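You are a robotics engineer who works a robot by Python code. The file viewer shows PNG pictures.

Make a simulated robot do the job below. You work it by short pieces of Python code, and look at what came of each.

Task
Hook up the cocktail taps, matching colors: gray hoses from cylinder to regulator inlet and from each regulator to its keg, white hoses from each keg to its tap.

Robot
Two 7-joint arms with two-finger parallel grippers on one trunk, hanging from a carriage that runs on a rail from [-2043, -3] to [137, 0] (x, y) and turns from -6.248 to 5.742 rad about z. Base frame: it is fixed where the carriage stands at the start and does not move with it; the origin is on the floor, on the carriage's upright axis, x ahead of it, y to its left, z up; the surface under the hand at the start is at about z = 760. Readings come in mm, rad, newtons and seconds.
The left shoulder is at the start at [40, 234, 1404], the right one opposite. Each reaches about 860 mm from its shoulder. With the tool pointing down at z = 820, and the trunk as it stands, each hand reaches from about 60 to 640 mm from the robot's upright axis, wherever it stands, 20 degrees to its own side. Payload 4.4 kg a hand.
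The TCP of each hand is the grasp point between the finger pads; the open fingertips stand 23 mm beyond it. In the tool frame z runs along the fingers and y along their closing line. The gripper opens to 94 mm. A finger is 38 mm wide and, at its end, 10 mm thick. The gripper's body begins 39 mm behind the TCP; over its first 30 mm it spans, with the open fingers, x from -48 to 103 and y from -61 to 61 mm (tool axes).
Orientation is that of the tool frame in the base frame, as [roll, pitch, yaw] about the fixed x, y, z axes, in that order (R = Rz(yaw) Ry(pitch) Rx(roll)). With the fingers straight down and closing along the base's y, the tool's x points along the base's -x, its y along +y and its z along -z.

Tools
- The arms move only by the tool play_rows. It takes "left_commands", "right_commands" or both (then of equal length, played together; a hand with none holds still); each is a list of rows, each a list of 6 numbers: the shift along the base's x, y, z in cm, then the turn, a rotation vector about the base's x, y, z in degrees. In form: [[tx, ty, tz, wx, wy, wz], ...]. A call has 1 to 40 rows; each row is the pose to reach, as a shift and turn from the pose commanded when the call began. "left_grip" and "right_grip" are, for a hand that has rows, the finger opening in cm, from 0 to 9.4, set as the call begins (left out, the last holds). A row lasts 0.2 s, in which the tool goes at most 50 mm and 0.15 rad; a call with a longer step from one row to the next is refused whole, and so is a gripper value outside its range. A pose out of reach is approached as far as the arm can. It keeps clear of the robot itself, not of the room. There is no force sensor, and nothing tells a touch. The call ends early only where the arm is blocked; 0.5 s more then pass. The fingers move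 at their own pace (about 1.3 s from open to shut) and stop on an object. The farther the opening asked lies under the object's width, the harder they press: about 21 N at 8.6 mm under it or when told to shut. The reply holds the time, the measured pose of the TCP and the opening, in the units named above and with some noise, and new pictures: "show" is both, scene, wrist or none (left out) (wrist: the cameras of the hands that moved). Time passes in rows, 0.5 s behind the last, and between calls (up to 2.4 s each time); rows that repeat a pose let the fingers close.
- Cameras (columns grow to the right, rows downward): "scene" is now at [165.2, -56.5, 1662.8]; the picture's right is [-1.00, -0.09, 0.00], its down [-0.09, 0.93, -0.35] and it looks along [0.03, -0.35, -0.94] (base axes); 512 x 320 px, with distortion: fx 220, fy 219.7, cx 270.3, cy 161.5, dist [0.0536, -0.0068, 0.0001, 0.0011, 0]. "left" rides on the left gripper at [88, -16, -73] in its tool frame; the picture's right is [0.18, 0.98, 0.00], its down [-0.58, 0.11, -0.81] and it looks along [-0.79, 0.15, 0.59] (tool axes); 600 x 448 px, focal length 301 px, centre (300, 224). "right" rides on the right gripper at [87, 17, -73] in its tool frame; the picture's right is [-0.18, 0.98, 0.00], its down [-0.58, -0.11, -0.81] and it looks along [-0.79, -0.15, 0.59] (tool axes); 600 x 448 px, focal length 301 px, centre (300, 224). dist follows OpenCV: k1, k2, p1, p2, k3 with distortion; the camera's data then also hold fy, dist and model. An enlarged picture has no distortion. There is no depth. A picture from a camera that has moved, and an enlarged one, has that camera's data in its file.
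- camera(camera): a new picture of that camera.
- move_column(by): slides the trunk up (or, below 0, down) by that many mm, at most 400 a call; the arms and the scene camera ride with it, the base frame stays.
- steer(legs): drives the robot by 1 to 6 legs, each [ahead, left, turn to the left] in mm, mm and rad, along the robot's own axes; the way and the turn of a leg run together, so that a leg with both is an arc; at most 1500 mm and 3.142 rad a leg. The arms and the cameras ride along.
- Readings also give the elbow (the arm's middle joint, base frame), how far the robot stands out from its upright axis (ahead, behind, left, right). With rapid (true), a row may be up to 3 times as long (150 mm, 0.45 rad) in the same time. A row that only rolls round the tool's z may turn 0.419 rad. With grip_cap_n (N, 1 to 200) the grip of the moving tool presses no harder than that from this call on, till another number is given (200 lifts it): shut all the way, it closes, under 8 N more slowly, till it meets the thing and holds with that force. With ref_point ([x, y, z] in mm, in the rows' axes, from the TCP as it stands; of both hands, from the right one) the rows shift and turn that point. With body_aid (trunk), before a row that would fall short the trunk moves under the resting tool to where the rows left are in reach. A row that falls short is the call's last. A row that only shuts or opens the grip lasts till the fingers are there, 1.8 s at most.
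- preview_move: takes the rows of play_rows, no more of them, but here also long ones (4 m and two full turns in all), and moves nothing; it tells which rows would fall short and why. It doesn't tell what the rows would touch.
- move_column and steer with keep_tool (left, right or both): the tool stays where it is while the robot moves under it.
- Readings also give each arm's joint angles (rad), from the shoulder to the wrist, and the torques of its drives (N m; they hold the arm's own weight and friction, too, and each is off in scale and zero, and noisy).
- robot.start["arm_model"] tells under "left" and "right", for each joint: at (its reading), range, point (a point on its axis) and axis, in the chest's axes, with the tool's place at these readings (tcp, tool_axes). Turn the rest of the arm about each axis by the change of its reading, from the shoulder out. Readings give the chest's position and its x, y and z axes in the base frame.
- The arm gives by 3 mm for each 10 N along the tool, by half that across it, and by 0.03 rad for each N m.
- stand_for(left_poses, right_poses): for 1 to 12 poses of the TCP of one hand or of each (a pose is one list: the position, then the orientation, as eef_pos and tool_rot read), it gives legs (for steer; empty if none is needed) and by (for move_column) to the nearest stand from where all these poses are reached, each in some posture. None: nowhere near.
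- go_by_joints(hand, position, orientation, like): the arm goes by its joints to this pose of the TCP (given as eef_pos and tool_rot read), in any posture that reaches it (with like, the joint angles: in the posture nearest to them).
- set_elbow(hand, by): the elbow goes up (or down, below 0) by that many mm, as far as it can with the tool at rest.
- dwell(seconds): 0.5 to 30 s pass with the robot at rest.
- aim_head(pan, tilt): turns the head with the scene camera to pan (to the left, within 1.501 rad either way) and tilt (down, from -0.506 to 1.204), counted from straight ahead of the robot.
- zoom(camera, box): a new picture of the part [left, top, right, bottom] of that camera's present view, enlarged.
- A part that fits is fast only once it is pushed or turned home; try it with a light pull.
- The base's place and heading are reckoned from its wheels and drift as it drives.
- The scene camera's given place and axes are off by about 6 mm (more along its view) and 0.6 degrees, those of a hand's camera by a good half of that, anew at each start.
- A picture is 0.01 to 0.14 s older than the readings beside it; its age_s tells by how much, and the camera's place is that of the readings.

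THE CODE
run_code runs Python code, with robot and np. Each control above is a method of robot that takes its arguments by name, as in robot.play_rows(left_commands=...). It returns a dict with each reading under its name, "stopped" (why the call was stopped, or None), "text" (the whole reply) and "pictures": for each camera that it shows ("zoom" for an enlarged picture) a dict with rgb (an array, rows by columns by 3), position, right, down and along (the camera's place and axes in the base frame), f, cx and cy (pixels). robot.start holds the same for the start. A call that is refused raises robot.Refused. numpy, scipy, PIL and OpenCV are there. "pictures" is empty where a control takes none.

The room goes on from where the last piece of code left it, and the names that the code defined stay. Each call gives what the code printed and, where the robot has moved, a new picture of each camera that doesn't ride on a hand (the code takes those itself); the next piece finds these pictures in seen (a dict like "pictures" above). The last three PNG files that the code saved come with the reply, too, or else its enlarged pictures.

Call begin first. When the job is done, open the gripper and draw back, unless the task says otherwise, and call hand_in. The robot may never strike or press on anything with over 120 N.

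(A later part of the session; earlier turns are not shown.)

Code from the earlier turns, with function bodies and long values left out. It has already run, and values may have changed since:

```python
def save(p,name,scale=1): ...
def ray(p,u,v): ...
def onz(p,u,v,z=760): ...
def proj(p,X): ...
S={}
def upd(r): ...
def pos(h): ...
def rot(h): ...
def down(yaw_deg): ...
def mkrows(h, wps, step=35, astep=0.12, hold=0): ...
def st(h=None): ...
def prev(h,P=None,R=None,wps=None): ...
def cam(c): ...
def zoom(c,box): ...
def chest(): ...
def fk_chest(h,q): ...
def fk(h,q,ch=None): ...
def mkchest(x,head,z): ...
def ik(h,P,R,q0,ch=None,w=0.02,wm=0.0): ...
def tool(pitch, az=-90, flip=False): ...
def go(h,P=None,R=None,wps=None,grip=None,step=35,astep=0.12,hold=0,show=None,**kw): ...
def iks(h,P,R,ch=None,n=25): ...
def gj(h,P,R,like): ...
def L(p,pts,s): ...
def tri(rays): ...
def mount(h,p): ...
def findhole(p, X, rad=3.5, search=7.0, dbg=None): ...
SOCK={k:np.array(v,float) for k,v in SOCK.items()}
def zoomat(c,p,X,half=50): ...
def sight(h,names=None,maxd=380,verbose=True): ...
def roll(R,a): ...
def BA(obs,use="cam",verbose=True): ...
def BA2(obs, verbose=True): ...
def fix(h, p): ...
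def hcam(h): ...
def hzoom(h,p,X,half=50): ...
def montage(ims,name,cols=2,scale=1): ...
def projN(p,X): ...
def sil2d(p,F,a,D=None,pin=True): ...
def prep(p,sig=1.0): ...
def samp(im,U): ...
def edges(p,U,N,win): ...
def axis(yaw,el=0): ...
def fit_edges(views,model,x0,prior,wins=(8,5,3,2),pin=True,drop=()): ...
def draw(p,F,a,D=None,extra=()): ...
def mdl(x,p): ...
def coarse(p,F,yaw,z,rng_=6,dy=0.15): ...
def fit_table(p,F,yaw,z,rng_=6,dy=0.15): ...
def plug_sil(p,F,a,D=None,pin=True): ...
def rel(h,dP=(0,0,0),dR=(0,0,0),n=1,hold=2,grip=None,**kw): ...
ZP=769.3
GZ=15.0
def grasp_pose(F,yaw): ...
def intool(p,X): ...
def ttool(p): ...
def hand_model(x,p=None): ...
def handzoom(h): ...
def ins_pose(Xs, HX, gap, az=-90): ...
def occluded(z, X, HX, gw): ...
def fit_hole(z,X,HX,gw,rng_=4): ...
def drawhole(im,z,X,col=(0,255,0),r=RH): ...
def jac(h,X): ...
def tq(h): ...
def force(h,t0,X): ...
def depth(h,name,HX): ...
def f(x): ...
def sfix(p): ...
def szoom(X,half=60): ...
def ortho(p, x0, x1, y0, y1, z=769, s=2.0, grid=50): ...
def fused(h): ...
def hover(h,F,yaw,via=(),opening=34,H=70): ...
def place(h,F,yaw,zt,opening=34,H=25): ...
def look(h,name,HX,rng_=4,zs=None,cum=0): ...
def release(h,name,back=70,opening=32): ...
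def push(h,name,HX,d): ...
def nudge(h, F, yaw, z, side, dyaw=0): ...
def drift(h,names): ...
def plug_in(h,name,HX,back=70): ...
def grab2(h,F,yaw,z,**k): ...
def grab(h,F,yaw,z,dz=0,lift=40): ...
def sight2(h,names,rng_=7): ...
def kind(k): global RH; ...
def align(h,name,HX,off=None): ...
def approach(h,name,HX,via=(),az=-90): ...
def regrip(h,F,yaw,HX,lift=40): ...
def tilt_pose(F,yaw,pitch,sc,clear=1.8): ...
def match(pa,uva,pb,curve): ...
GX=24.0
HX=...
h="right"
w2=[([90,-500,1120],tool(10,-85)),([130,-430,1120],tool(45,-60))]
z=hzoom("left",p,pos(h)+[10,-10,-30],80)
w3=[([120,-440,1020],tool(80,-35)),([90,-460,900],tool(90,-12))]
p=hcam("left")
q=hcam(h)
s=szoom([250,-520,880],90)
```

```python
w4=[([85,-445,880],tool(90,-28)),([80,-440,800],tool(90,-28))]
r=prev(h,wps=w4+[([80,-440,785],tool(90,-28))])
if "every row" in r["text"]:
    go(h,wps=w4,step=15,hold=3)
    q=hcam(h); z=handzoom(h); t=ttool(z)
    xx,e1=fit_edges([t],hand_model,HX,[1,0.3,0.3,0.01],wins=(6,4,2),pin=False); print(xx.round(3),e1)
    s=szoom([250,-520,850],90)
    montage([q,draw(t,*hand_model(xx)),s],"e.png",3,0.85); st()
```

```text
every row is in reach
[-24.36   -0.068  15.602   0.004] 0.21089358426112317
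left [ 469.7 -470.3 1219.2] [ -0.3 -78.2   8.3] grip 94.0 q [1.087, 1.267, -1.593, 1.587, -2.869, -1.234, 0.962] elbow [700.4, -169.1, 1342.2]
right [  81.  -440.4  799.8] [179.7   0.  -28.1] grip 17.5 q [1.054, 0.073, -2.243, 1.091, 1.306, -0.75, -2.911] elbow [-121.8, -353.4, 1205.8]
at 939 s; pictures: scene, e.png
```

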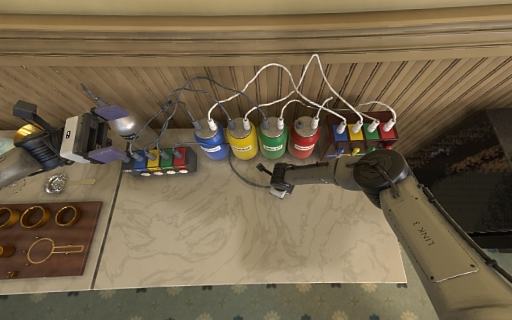

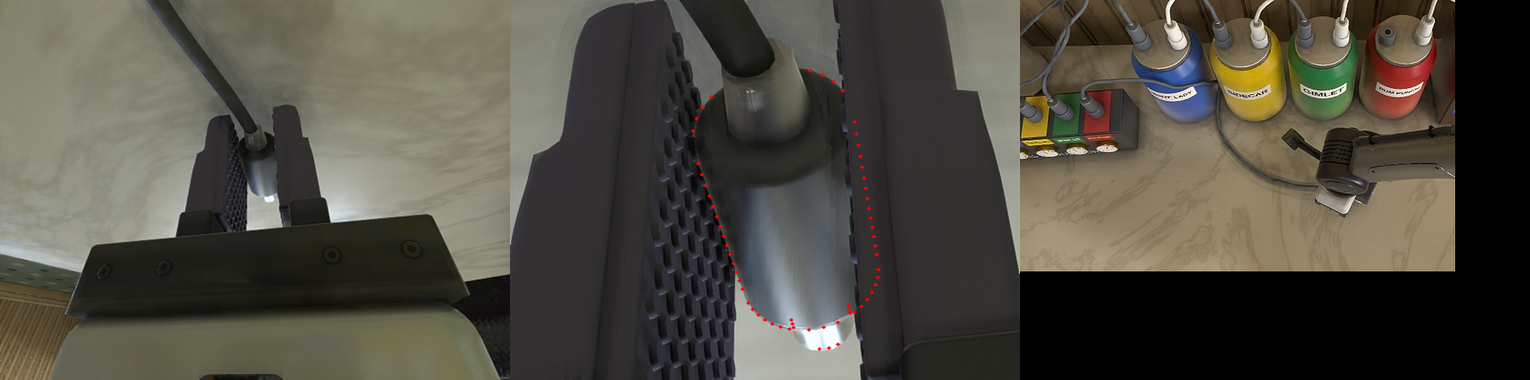

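```python
T0=tq(h); zc=np.mean([hcam(h)["tP"][2] for _ in range(3)])
rel(h,[0,0,(ZP+15.6+0.3)-zc],n=3,hold=3); print(force(h,T0,pos(h)).round(1), pos(h))
z=handzoom(h); im0=draw(ttool(z),*hand_model(xx))
rel(h,hold=0,grip=25); robot.dwell(seconds=1.5)
z=handzoom(h); im1=draw(ttool(z),*hand_model(xx)); q=hcam(h)
montage([im0,im1,q],"e.png",3,0.85); st()
```

```text
[ 0.7 -0.2 -0.5] [  79.1 -442.2  785.4]
left [ 469.7 -470.3 1219.2] [ -0.3 -78.2   8.3] grip 94.0 q [1.087, 1.267, -1.593, 1.587, -2.869, -1.234, 0.962] elbow [700.4, -169.1, 1342.2]
right [  79.  -442.3  785.5] [179.7   0.  -28. ] grip 24.9 q [1.014, 0.056, -2.234, 1.018, 1.321, -0.737, -2.96] elbow [-114.1, -344.4, 1191.0]
at 942 s; pictures: scene, e.png
```

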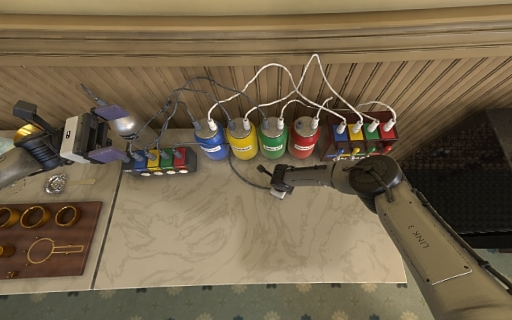

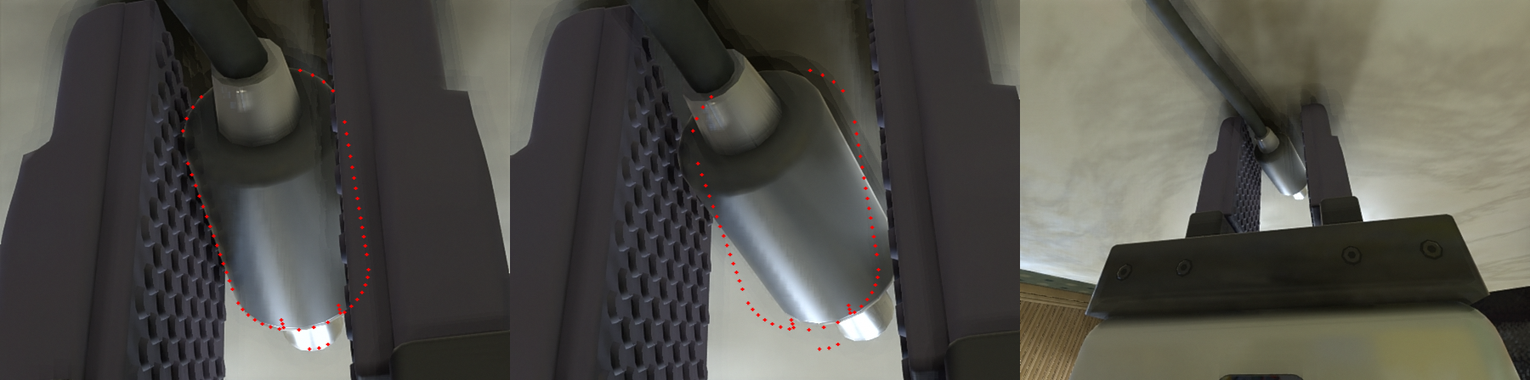

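```python
ims=[]
for g in (40,60,85):
    rel(h,hold=2,grip=g); ims.append(hcam(h))
s=szoom([250,-520,850],90)
montage(ims+[s],"e.png",2,0.9)
```

```text
at 946 s; pictures: scene, e.png
```

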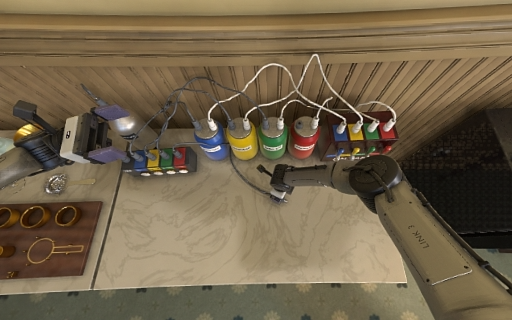

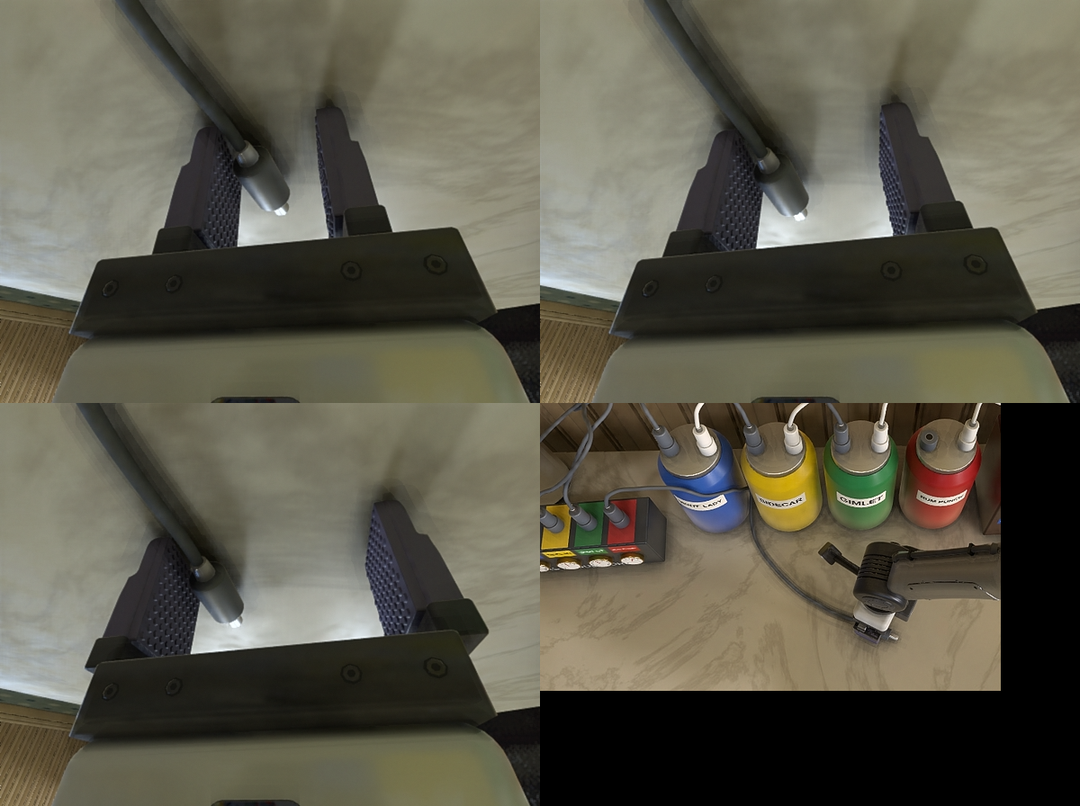

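```python
yv=rot(h).apply([0,1,0]); print(yv)
for g in (68,51,34):
    rel(h,-yv*8.5,n=2,hold=2,grip=g)
p=hcam(h); yaw0=np.radians(-28+180-14); F0=p["tP"]+p["tR"]@np.array([-22,0,15.6]); F0[2]=ZP
z=hzoom(h,p,F0-axis(yaw0)*10,90); F,yaw,e=fit_table(z,F0,yaw0,ZP,7,0.2)
print(F.round(1),np.degrees(yaw),e,intool(z,F).round(1))
montage([p,draw(z,F,axis(yaw))],"e.png"); st()
```

```text
[-0.46973837 -0.88279373  0.00459264]
[  70.1 -399.9  769.3] 149.82361898631913 0.38591143651861426 [-28.6  -6.3  15.2]
left [ 469.7 -470.3 1219.2] [ -0.3 -78.2   8.3] grip 94.0 q [1.087, 1.267, -1.593, 1.588, -2.869, -1.234, 0.962] elbow [700.4, -169.1, 1342.2]
right [  92.9 -418.5  784.5] [179.7   0.  -28. ] grip 33.7 q [1.025, 0.042, -2.274, 1.087, 1.267, -0.731, -2.841] elbow [-109.5, -347.0, 1194.2]
at 949 s; pictures: scene, e.png
```

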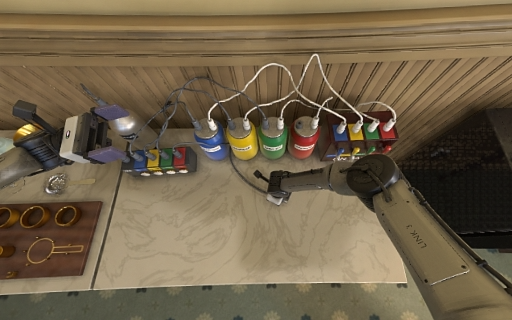

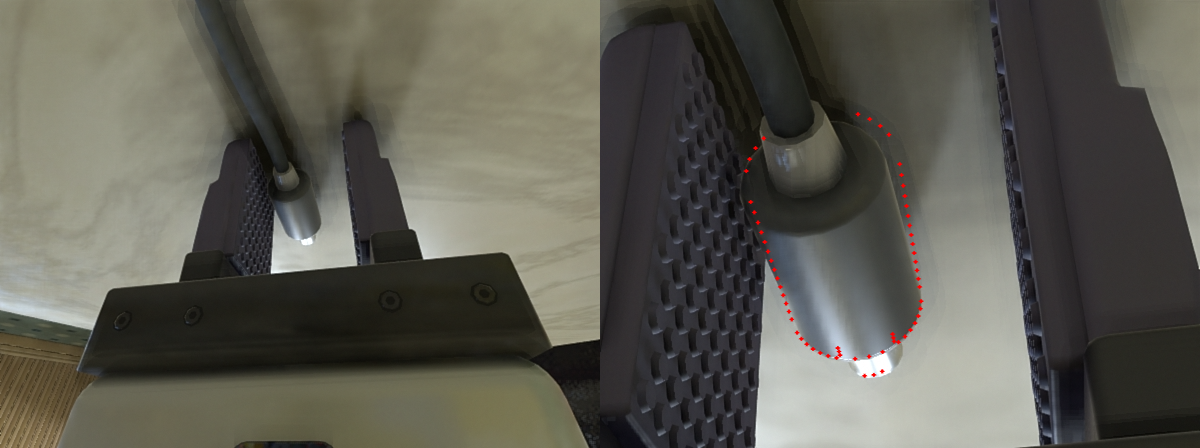

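```python
Rh=rot(h)
rel(h,Rh.apply([-4.3,-6,0])*[1,1,0],n=2,hold=2)
p=hcam(h); z=hzoom(h,p,F-axis(yaw)*10,90)
F,yaw,e=fit_table(z,F,yaw,ZP,6,0.15); print(F.round(1),np.degrees(yaw),e,intool(z,F).round(1)); imA=draw(z,F,axis(yaw))
dx=float(np.clip(intool(z,F)[0]+24,-3,3))
rel(h,Rh.apply([dx,0,0])*[1,1,0],hold=2)
rel(h,hold=0,grip=0); rel(h,hold=1)
z=handzoom(h); t=ttool(z); xx0,e=fit_edges([t],hand_model,[-GX,0.0,15.5,0],[3,0.4,0.4,0.01],wins=(10,6,4,3,2),pin=False); im0=draw(t,*hand_model(xx0))
rel(h,[0,0,50],n=4,hold=2); z=handzoom(h); t=ttool(z)
xx,e1=fit_edges([t],hand_model,xx0,[0.3,0.2,0.2,0.004],wins=(5,3,2),pin=False)
print("in hand",xx0.round(3),"%.2f"%e,"lifted",xx.round(3),"%.2f"%e1,"grip",S[h+"_grip_width"])
montage([imA,im0,draw(t,*hand_model(xx))],"e.png",3,0.85)
```

```text
[  69.1 -399.4  769.3] 152.80779984457934 0.8159177954091742 [-26.1  -0.5  15.4]
in hand [-26.415  -0.072  16.986   0.002] 0.16 lifted [-26.619  -0.114  17.06    0.003] 0.06 grip 17.8
at 953 s; pictures: scene, e.png
```

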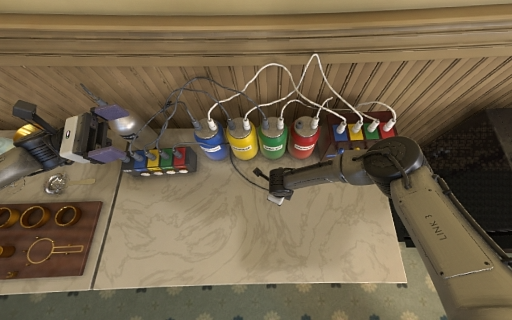

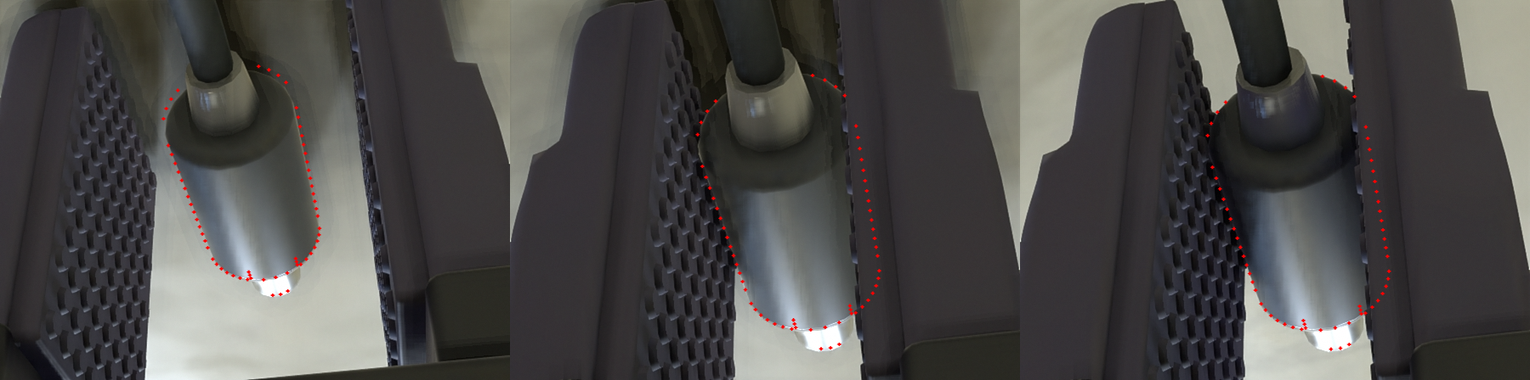

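```python
HX=(xx+xx0)/2
w5=[([110,-430,930],tool(65,-50)),([130,-450,1040],tool(30,-75)),([130,-470,1110],tool(0))]
r=prev(h,wps=w5)
if "every row" in r["text"]:
    go(h,wps=w5,step=15,astep=0.08,hold=3)
    p=hcam("left"); z=hzoom("left",p,pos(h)+[10,-10,-10],110); q=hcam(h); s=szoom([250,-520,1000],100)
    montage([p,z,q,s],"e.png",2,1); st()
```

```text
every row is in reach
left [ 469.8 -470.3 1219.2] [ -0.3 -78.3   8.3] grip 94.0 q [1.087, 1.267, -1.593, 1.587, -2.869, -1.236, 0.96] elbow [703.0, -171.0, 1341.5]
right [ 129.9 -472.2 1110.2] [180.  -89.8 -89.7] grip 17.8 q [0.979, 0.265, -1.85, 1.857, -0.651, -1.731, -1.365] elbow [-184.7, -340.2, 1195.1]
at 959 s; pictures: scene, e.png
```

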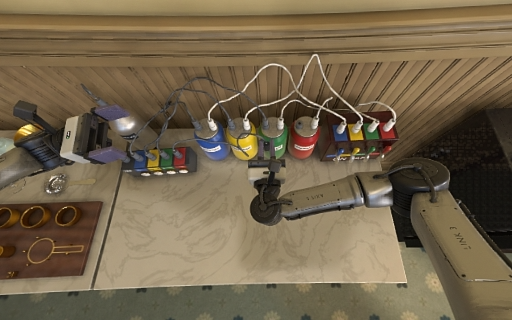

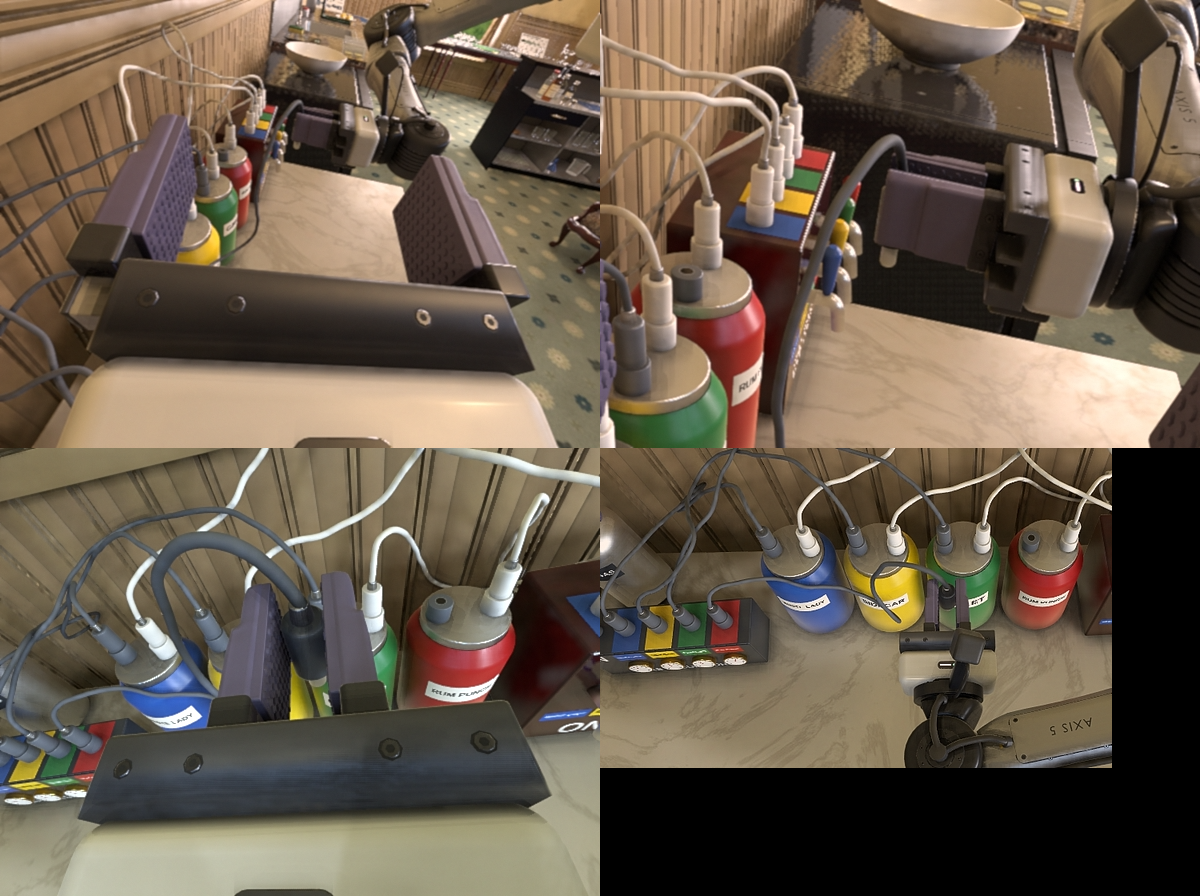

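```python
z=handzoom(h); t=ttool(z); x3,e1=fit_edges([t],hand_model,HX,[0.3,0.2,0.2,0.004],wins=(5,3,2),pin=False); print(HX.round(3),x3.round(3),e1)
d,z=approach(h,"kRg",HX,via=[([70,-540,1090],tool(0)),([16,-585,1050],tool(0))])
```

```text
[-26.517  -0.093  17.023   0.003] [-26.654  -0.116  17.085   0.004] 0.11865594948568299
kRg hole-map [0.05 0.8  0.  ] score 0.44 vis 0.42 hole-tip [  0.54  -1.57 -10.88] axis [-0.001 -0.003 -1.   ]
at 962 s; pictures: scene, d.png
```

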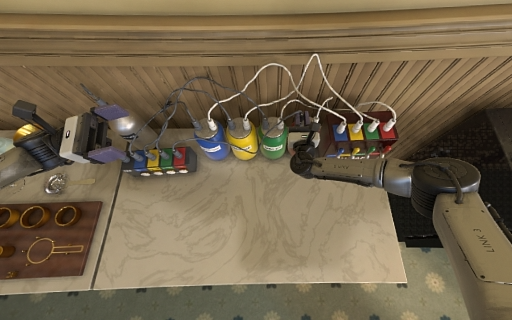

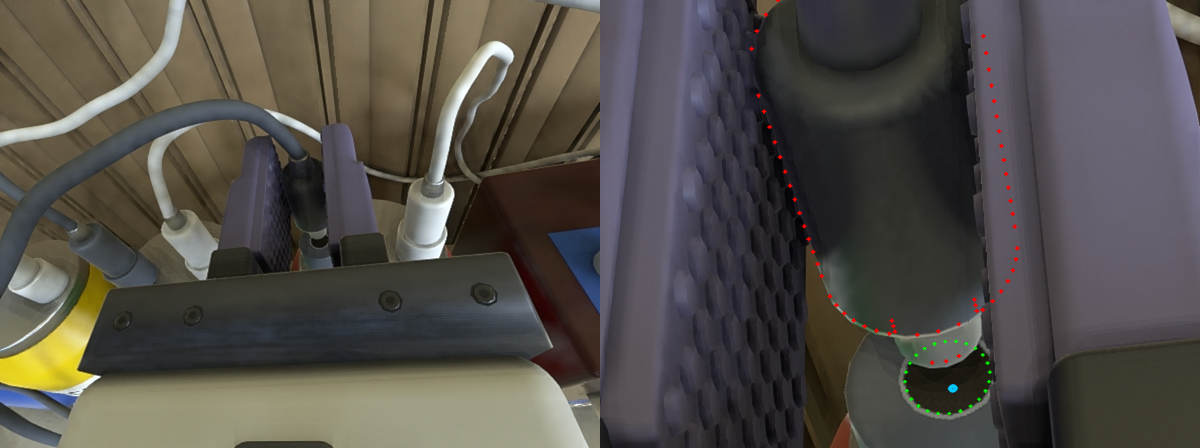

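```python
z=handzoom(h); t=ttool(z); x4,e1=fit_edges([t],hand_model,HX,[0.3,0.2,0.2,0.004],wins=(5,3,2),pin=False); print(x4.round(3),e1)
HX=(x3+x4)/2 if np.abs(x4-x3)[:3].max()<0.6 else x3
ok=plug_in(h,"kRg",HX); print(ok)
```

```text
[-26.754  -0.152  17.029   0.002] 0.3166285364416229
kRg hole-map [0.05 0.8  0.  ] score 0.44 vis 0.42 hole-tip [  0.5   -1.54 -10.69] axis [-0.001 -0.002 -1.   ]
kRg hole-map [-0.2   0.25  0.  ] score 0.46 vis 0.40 hole-tip [-0.41  0.68 -9.02] axis [-0.001 -0.001 -1.   ]
kRg hole-map [0.4  0.35 0.  ] score 0.35 vis 0.38 hole-tip [-0.05 -0.67 -4.39] axis [ 0.001 -0.004 -1.   ]
depth:force 0.8:-0 2.9:1 4.8:3 5.8:5 8.7:5 9.7:8 10.1:10 10.9:12 13.0:10 15.3:10 15.1:14 15.5:16 last F [-0.1  2.7 16.3]
pull 15.3:7 15.2:-1 14.9:-4 held
True
at 976 s; pictures: scene, a.png, b.png, c.png
```

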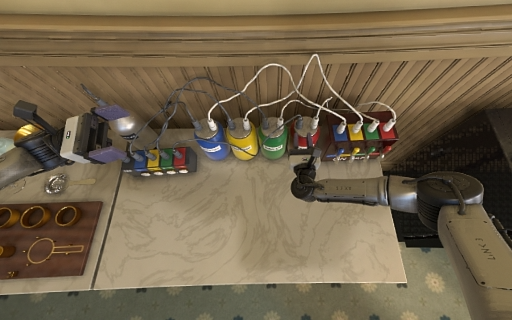

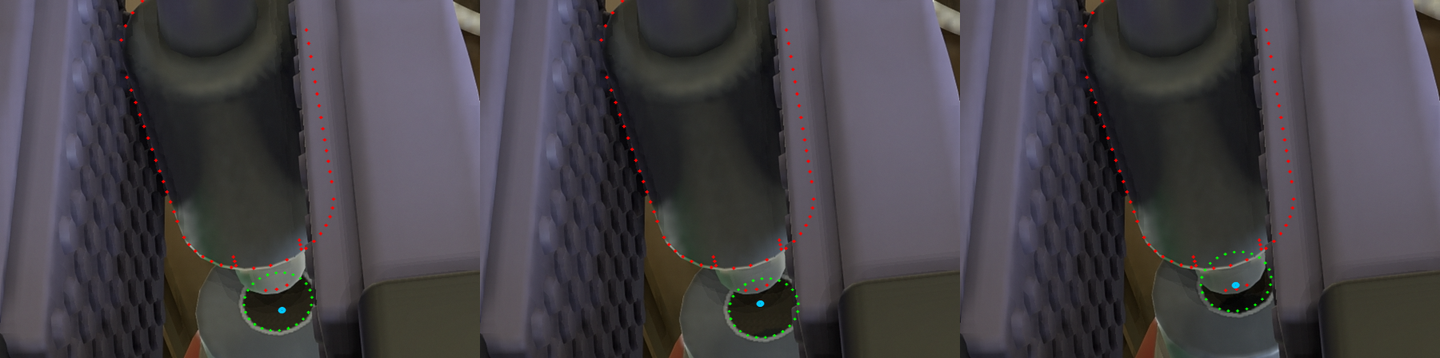

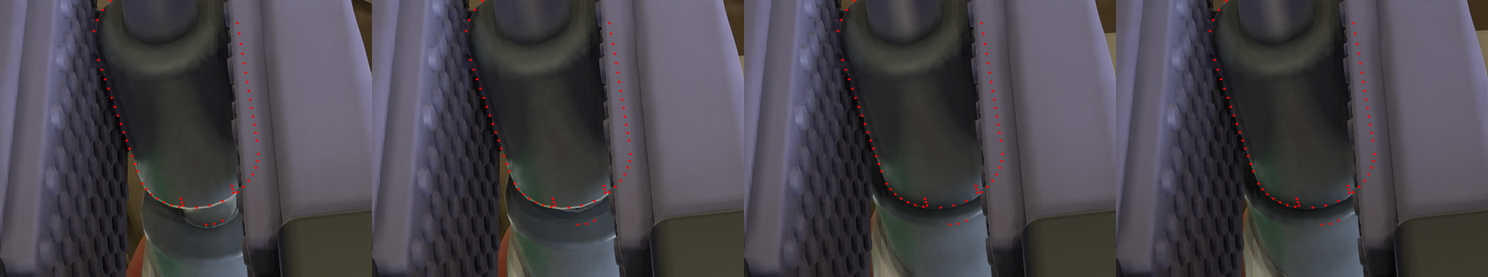

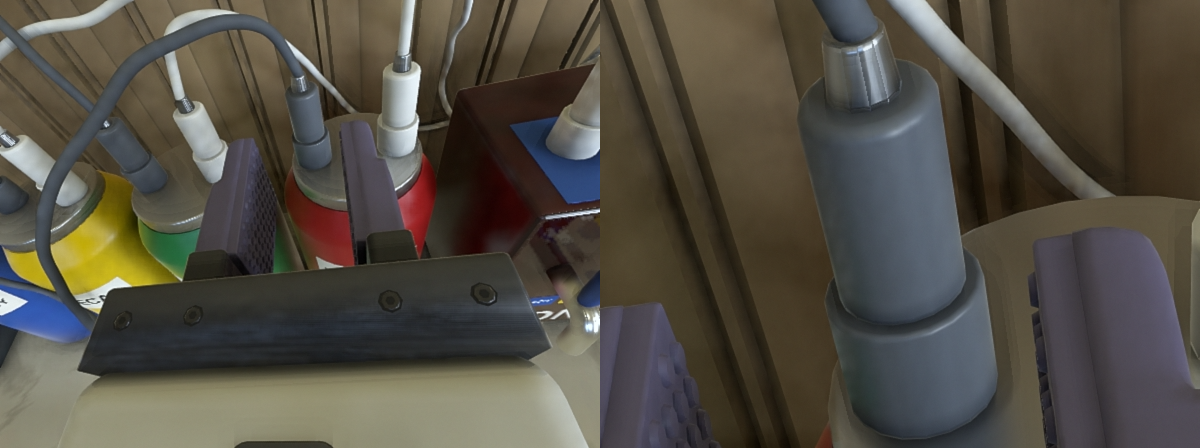

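```python
go(h,wps=[([10,-440,1050],tool(0)),([-200,-360,1080],tool(15))],step=25,hold=1)
rel(h,hold=1,grip=94)
wl=[([540,-380,1200],tool(0,-135)),([600,-330,1130],tool(15,-90))]
r=prev("left",wps=wl)
if "every row" in r["text"]: go("left",wps=wl,step=25,hold=2)
a=zoom("scene",[70,60,230,190]); b=zoom("scene",[170,45,330,170]); c=zoom("scene",[255,45,415,170])
save(a,"e.png",2); save(b,"f.png",2); save(c,"g.png",2); st()
```

```text
every row is in reach
left [ 601.8 -329.3 1130. ] [179.8 -75.3 -90.1] grip 94.0 q [0.915, 1.759, -1.927, 2.238, -1.145, -0.843, -0.682] elbow [725.9, -8.8, 1419.6]
right [-199.4 -359.3 1081.6] [-179.3  -74.7  -90.6] grip 93.8 q [1.005, 1.244, -2.105, 2.327, -0.834, -1.311, -1.07] elbow [-461.2, -148.0, 1313.8]
at 984 s; pictures: scene, e.png, f.png, g.png
```

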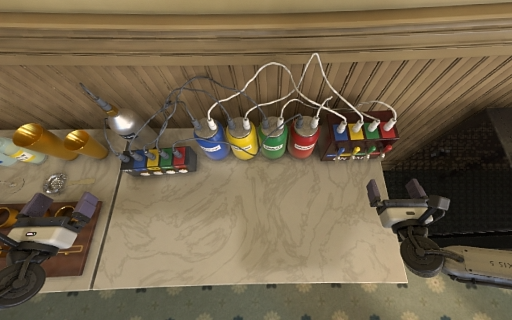

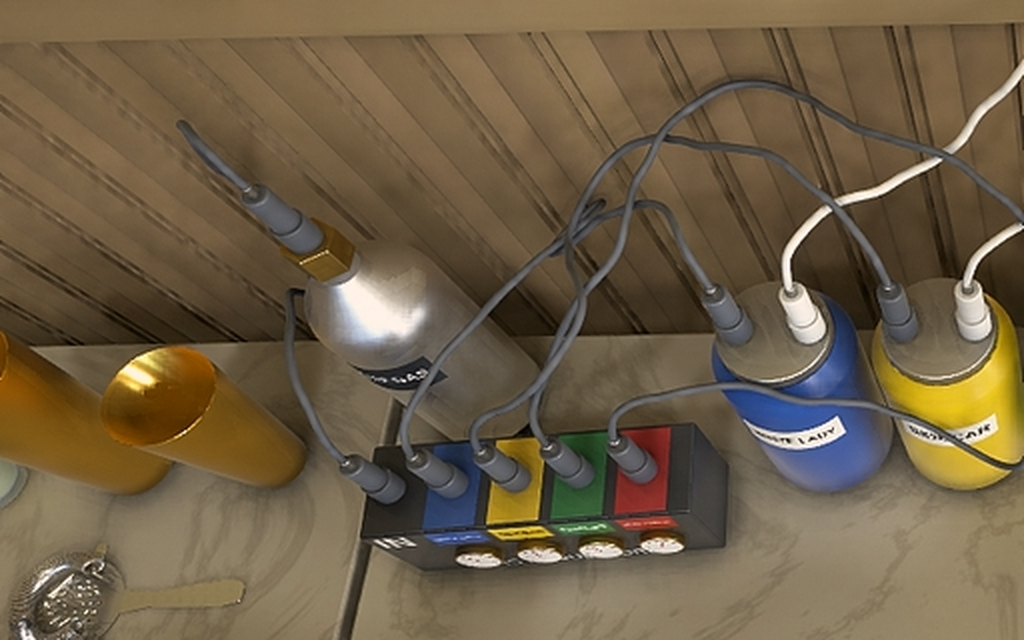

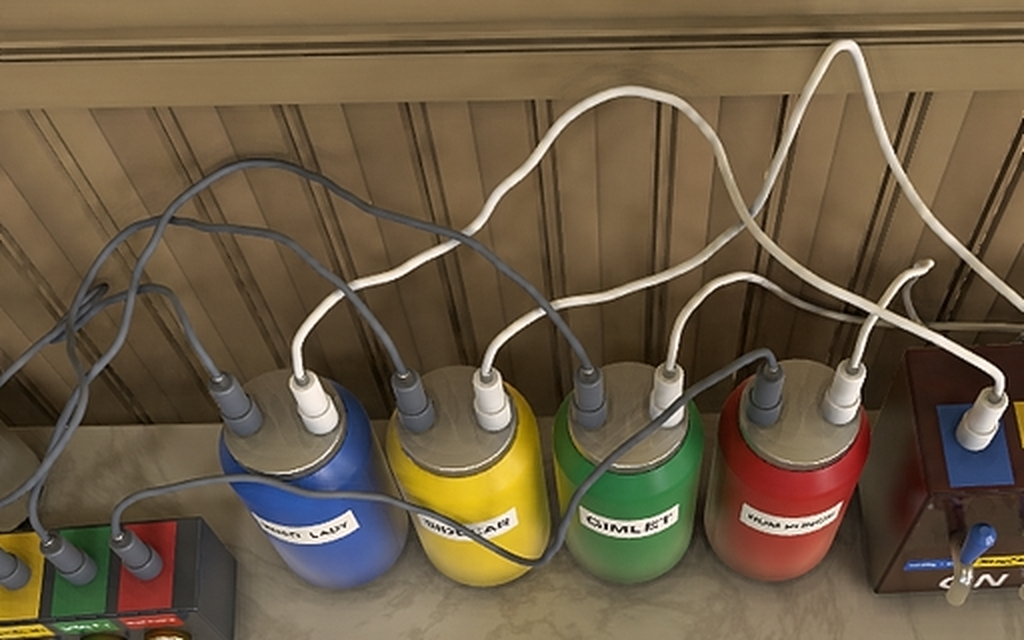

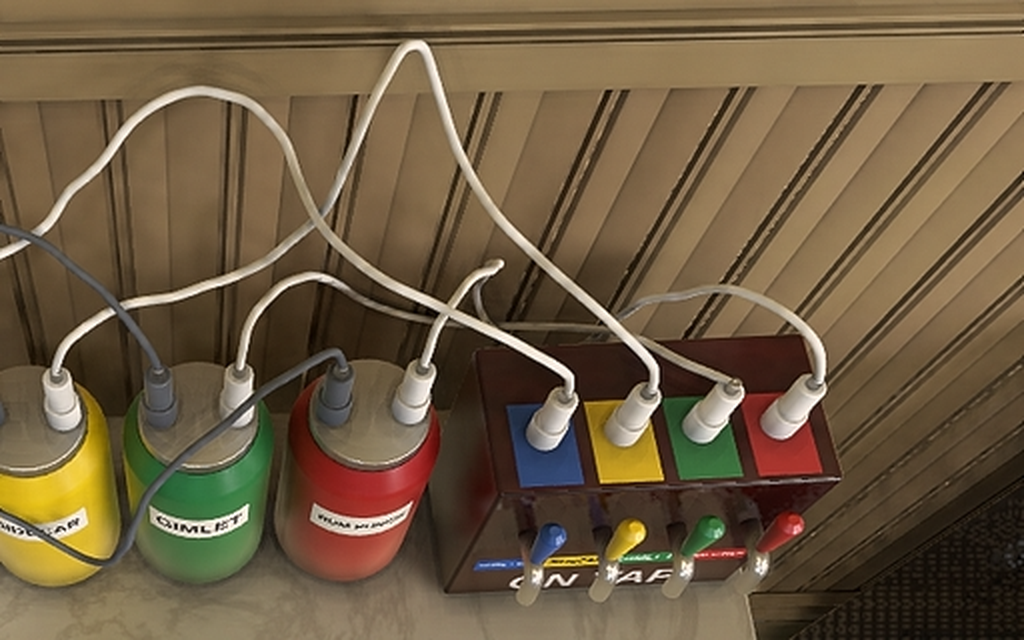

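```python
import cv2
tiles={}
def shots(hh,names):
    p=hcam(hh)
    for n in names:
        X=SOCK[n]+[0,0,10]; dist=np.linalg.norm(X-p["position"])
        z=hzoom(hh,p,X,50); u,v=proj(z,X); s=z["f"]/dist*32
        im=cv2.getRectSubPix(np.ascontiguousarray(z["rgb"]),(int(1.5*s),int(2*s)),(float(u),float(v)))
        im=cv2.resize(im,(240,320),interpolation=cv2.INTER_CUBIC); cv2.putText(im,n,(5,22),0,0.8,(255,60,60),2); tiles[n]=im
go(h,[-215,-420,1060],tool(-15),step=25,hold=2); shots(h,["tB","tY","tG","tR"])
go(h,[20,-420,1060],tool(-15),step=30,hold=2); shots(h,["kGg","kGw","kRg","kRw"])
go(h,[-200,-360,1080],tool(15),step=30,hold=0)
wl=[([580,-390,1010],tool(-5))]
r=prev("left",wps=wl)
if "every row" in r["text"]:
    go("left",wps=wl,step=25,hold=2); shots("left",["rIN","rB","rY","rG","rR"])
wl=[([600,-430,1120],tool(-15))]
r=prev("left",wps=wl)
if "every row" in r["text"]:
    go("left",wps=wl,step=25,hold=2); shots("left",["cyl"])
print(list(tiles))
L=list(tiles.values()); L+=[np.zeros_like(L[0])]*(-len(L)%5)
from PIL import Image
Image.fromarray(np.vstack([np.hstack(L[i:i+5]) for i in range(0,len(L),5)])).save("e.png")
```

```text
every row is in reach
every row is in reach
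['tB', 'tY', 'tG', 'tR', 'kGg', 'kGw', 'kRg', 'kRw', 'rIN', 'rB', 'rY', 'rG', 'rR', 'cyl']
at 993 s; pictures: scene, e.png
```

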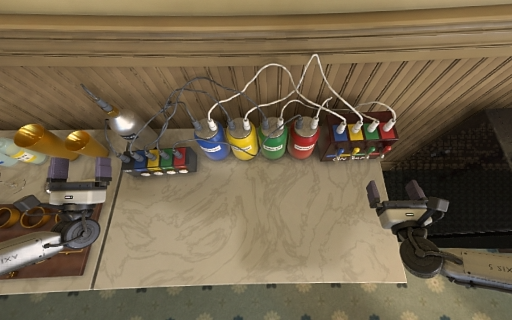

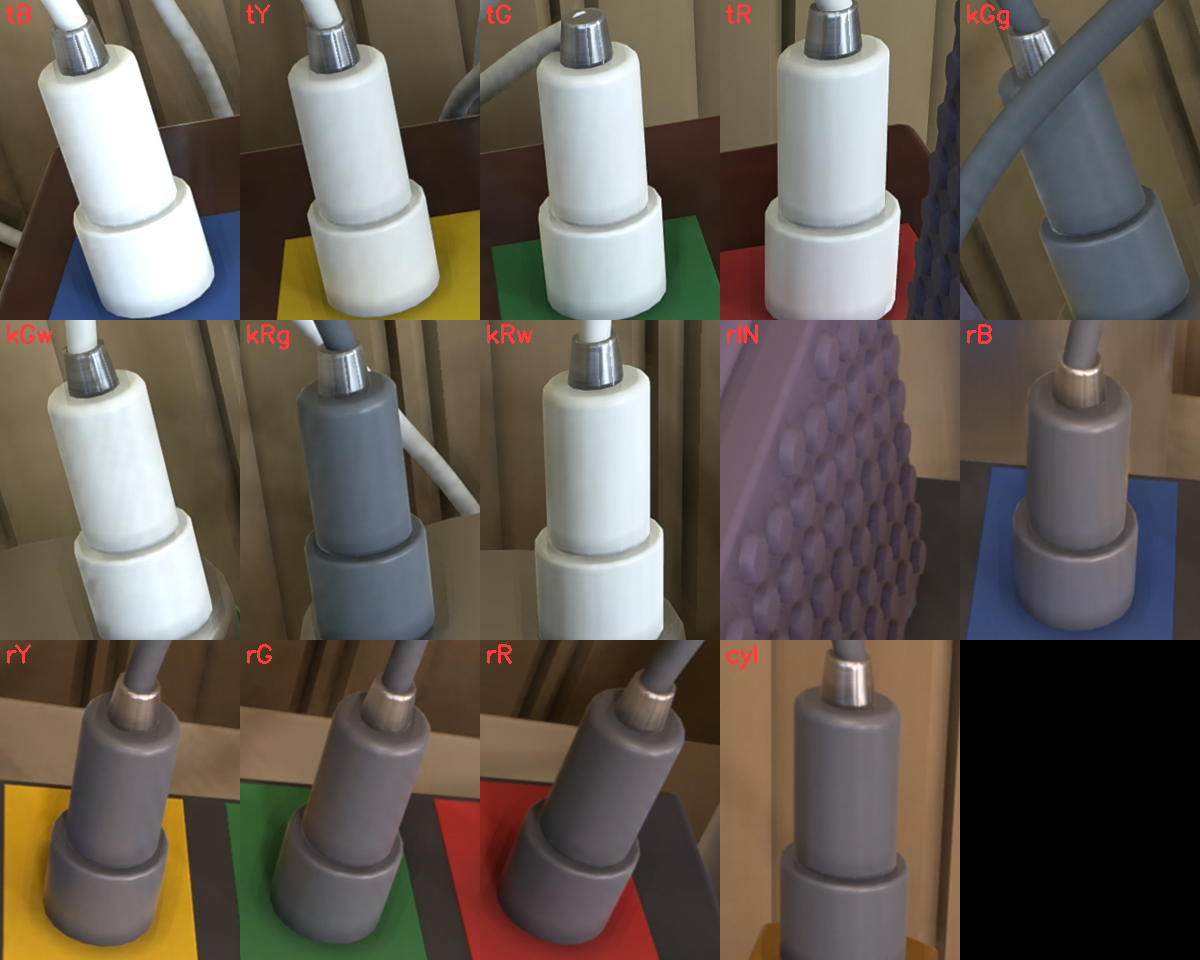

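```python
tiles={}
p=hcam("left"); A=hzoom("left",p,[480,-650,1000],170)
wl=[([640,-390,1020],tool(-5))]
r=prev("left",wps=wl)
if "every row" in r["text"]:
    go("left",wps=wl,step=25,hold=2); shots("left",["rIN"])
wl=[([450,-400,1080],tool(-12)),([260,-410,1070],tool(-15))]
r=prev("left",wps=wl)
if "every row" in r["text"]:
    go("left",wps=wl,step=25,hold=2); shots("left",["kBg","kBw","kYg","kYw"]); B=hcam("left")
    go("left",wps=[([450,-390,1100],tool(-5)),([600,-330,1130],tool(15))],step=30,hold=1)
L=list(tiles.values()); Image.fromarray(np.hstack(L)).save("e.png")
save(A,"f.png",1.6)
save(zoom("scene",[300,80,400,142]),"g.png",2)
```

```text
every row is in reach
every row is in reach
at 1002 s; pictures: scene, e.png, f.png, g.png
```

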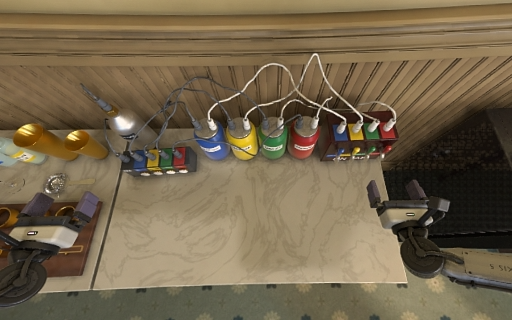

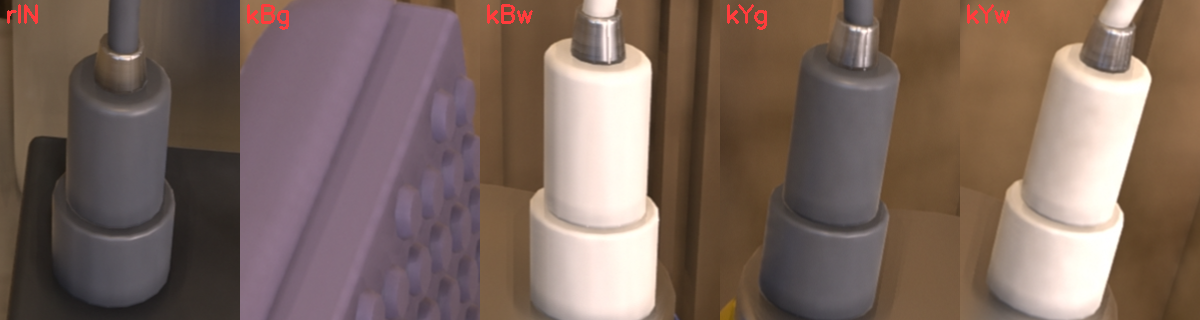

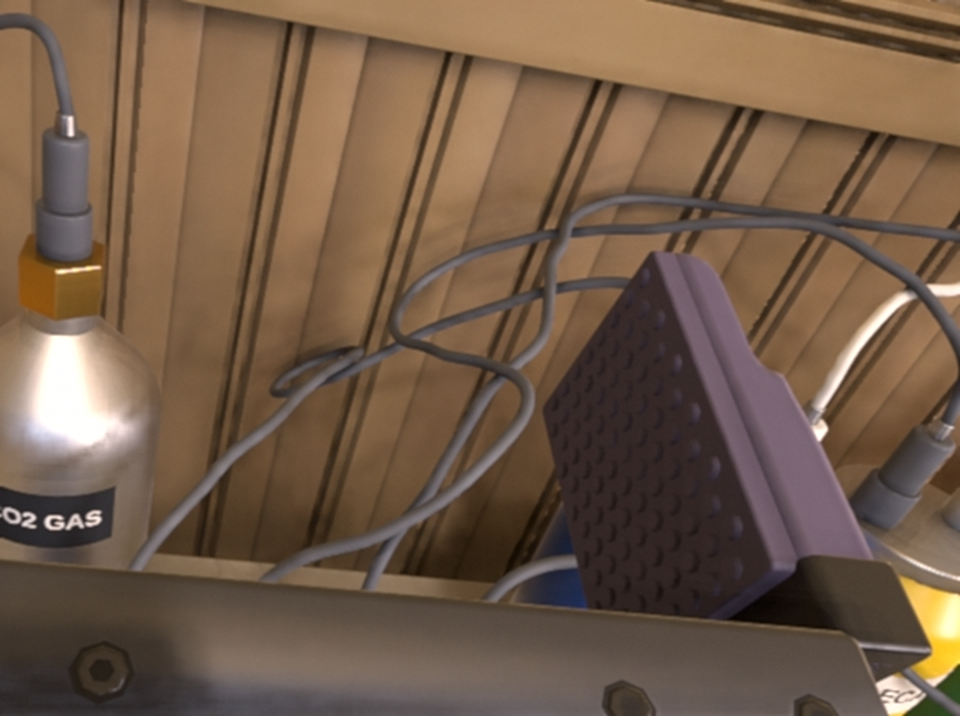

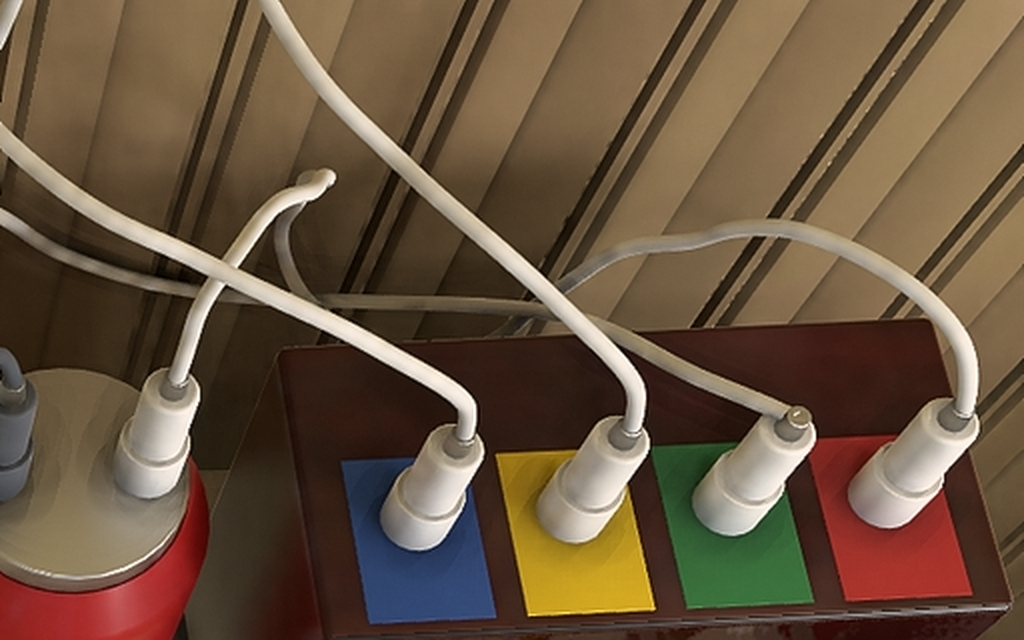

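```python
tiles={}
go("left",[420,-390,1080],tool(-12),step=30,hold=2); shots("left",["kBg"])
go("left",[600,-330,1130],tool(15),step=30,hold=2)
Image.fromarray(cv2.resize(tiles["kBg"],None,fx=1.6,fy=1.6)).save("e.png"); st()
```

```text
left [ 599.7 -326.7 1129.9] [179.6 -75.2 -89.8] grip 94.0 q [0.887, 1.765, -1.906, 2.25, -1.143, -0.852, -0.684] elbow [727.0, -8.5, 1425.3]
right [-200.6 -357.8 1080.4] [-179.3  -74.8  -90.5] grip 93.8 q [0.901, 1.264, -1.991, 2.328, -0.846, -1.285, -1.094] elbow [-463.1, -134.3, 1307.3]
at 1006 s; pictures: scene, e.png
```

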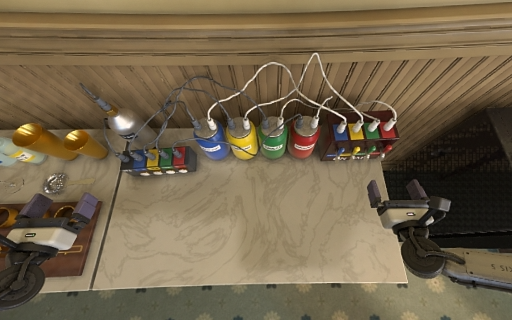

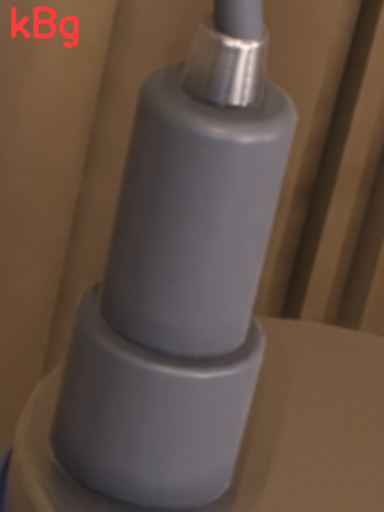

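Request:
hand_in()

```text
Handed in.
```

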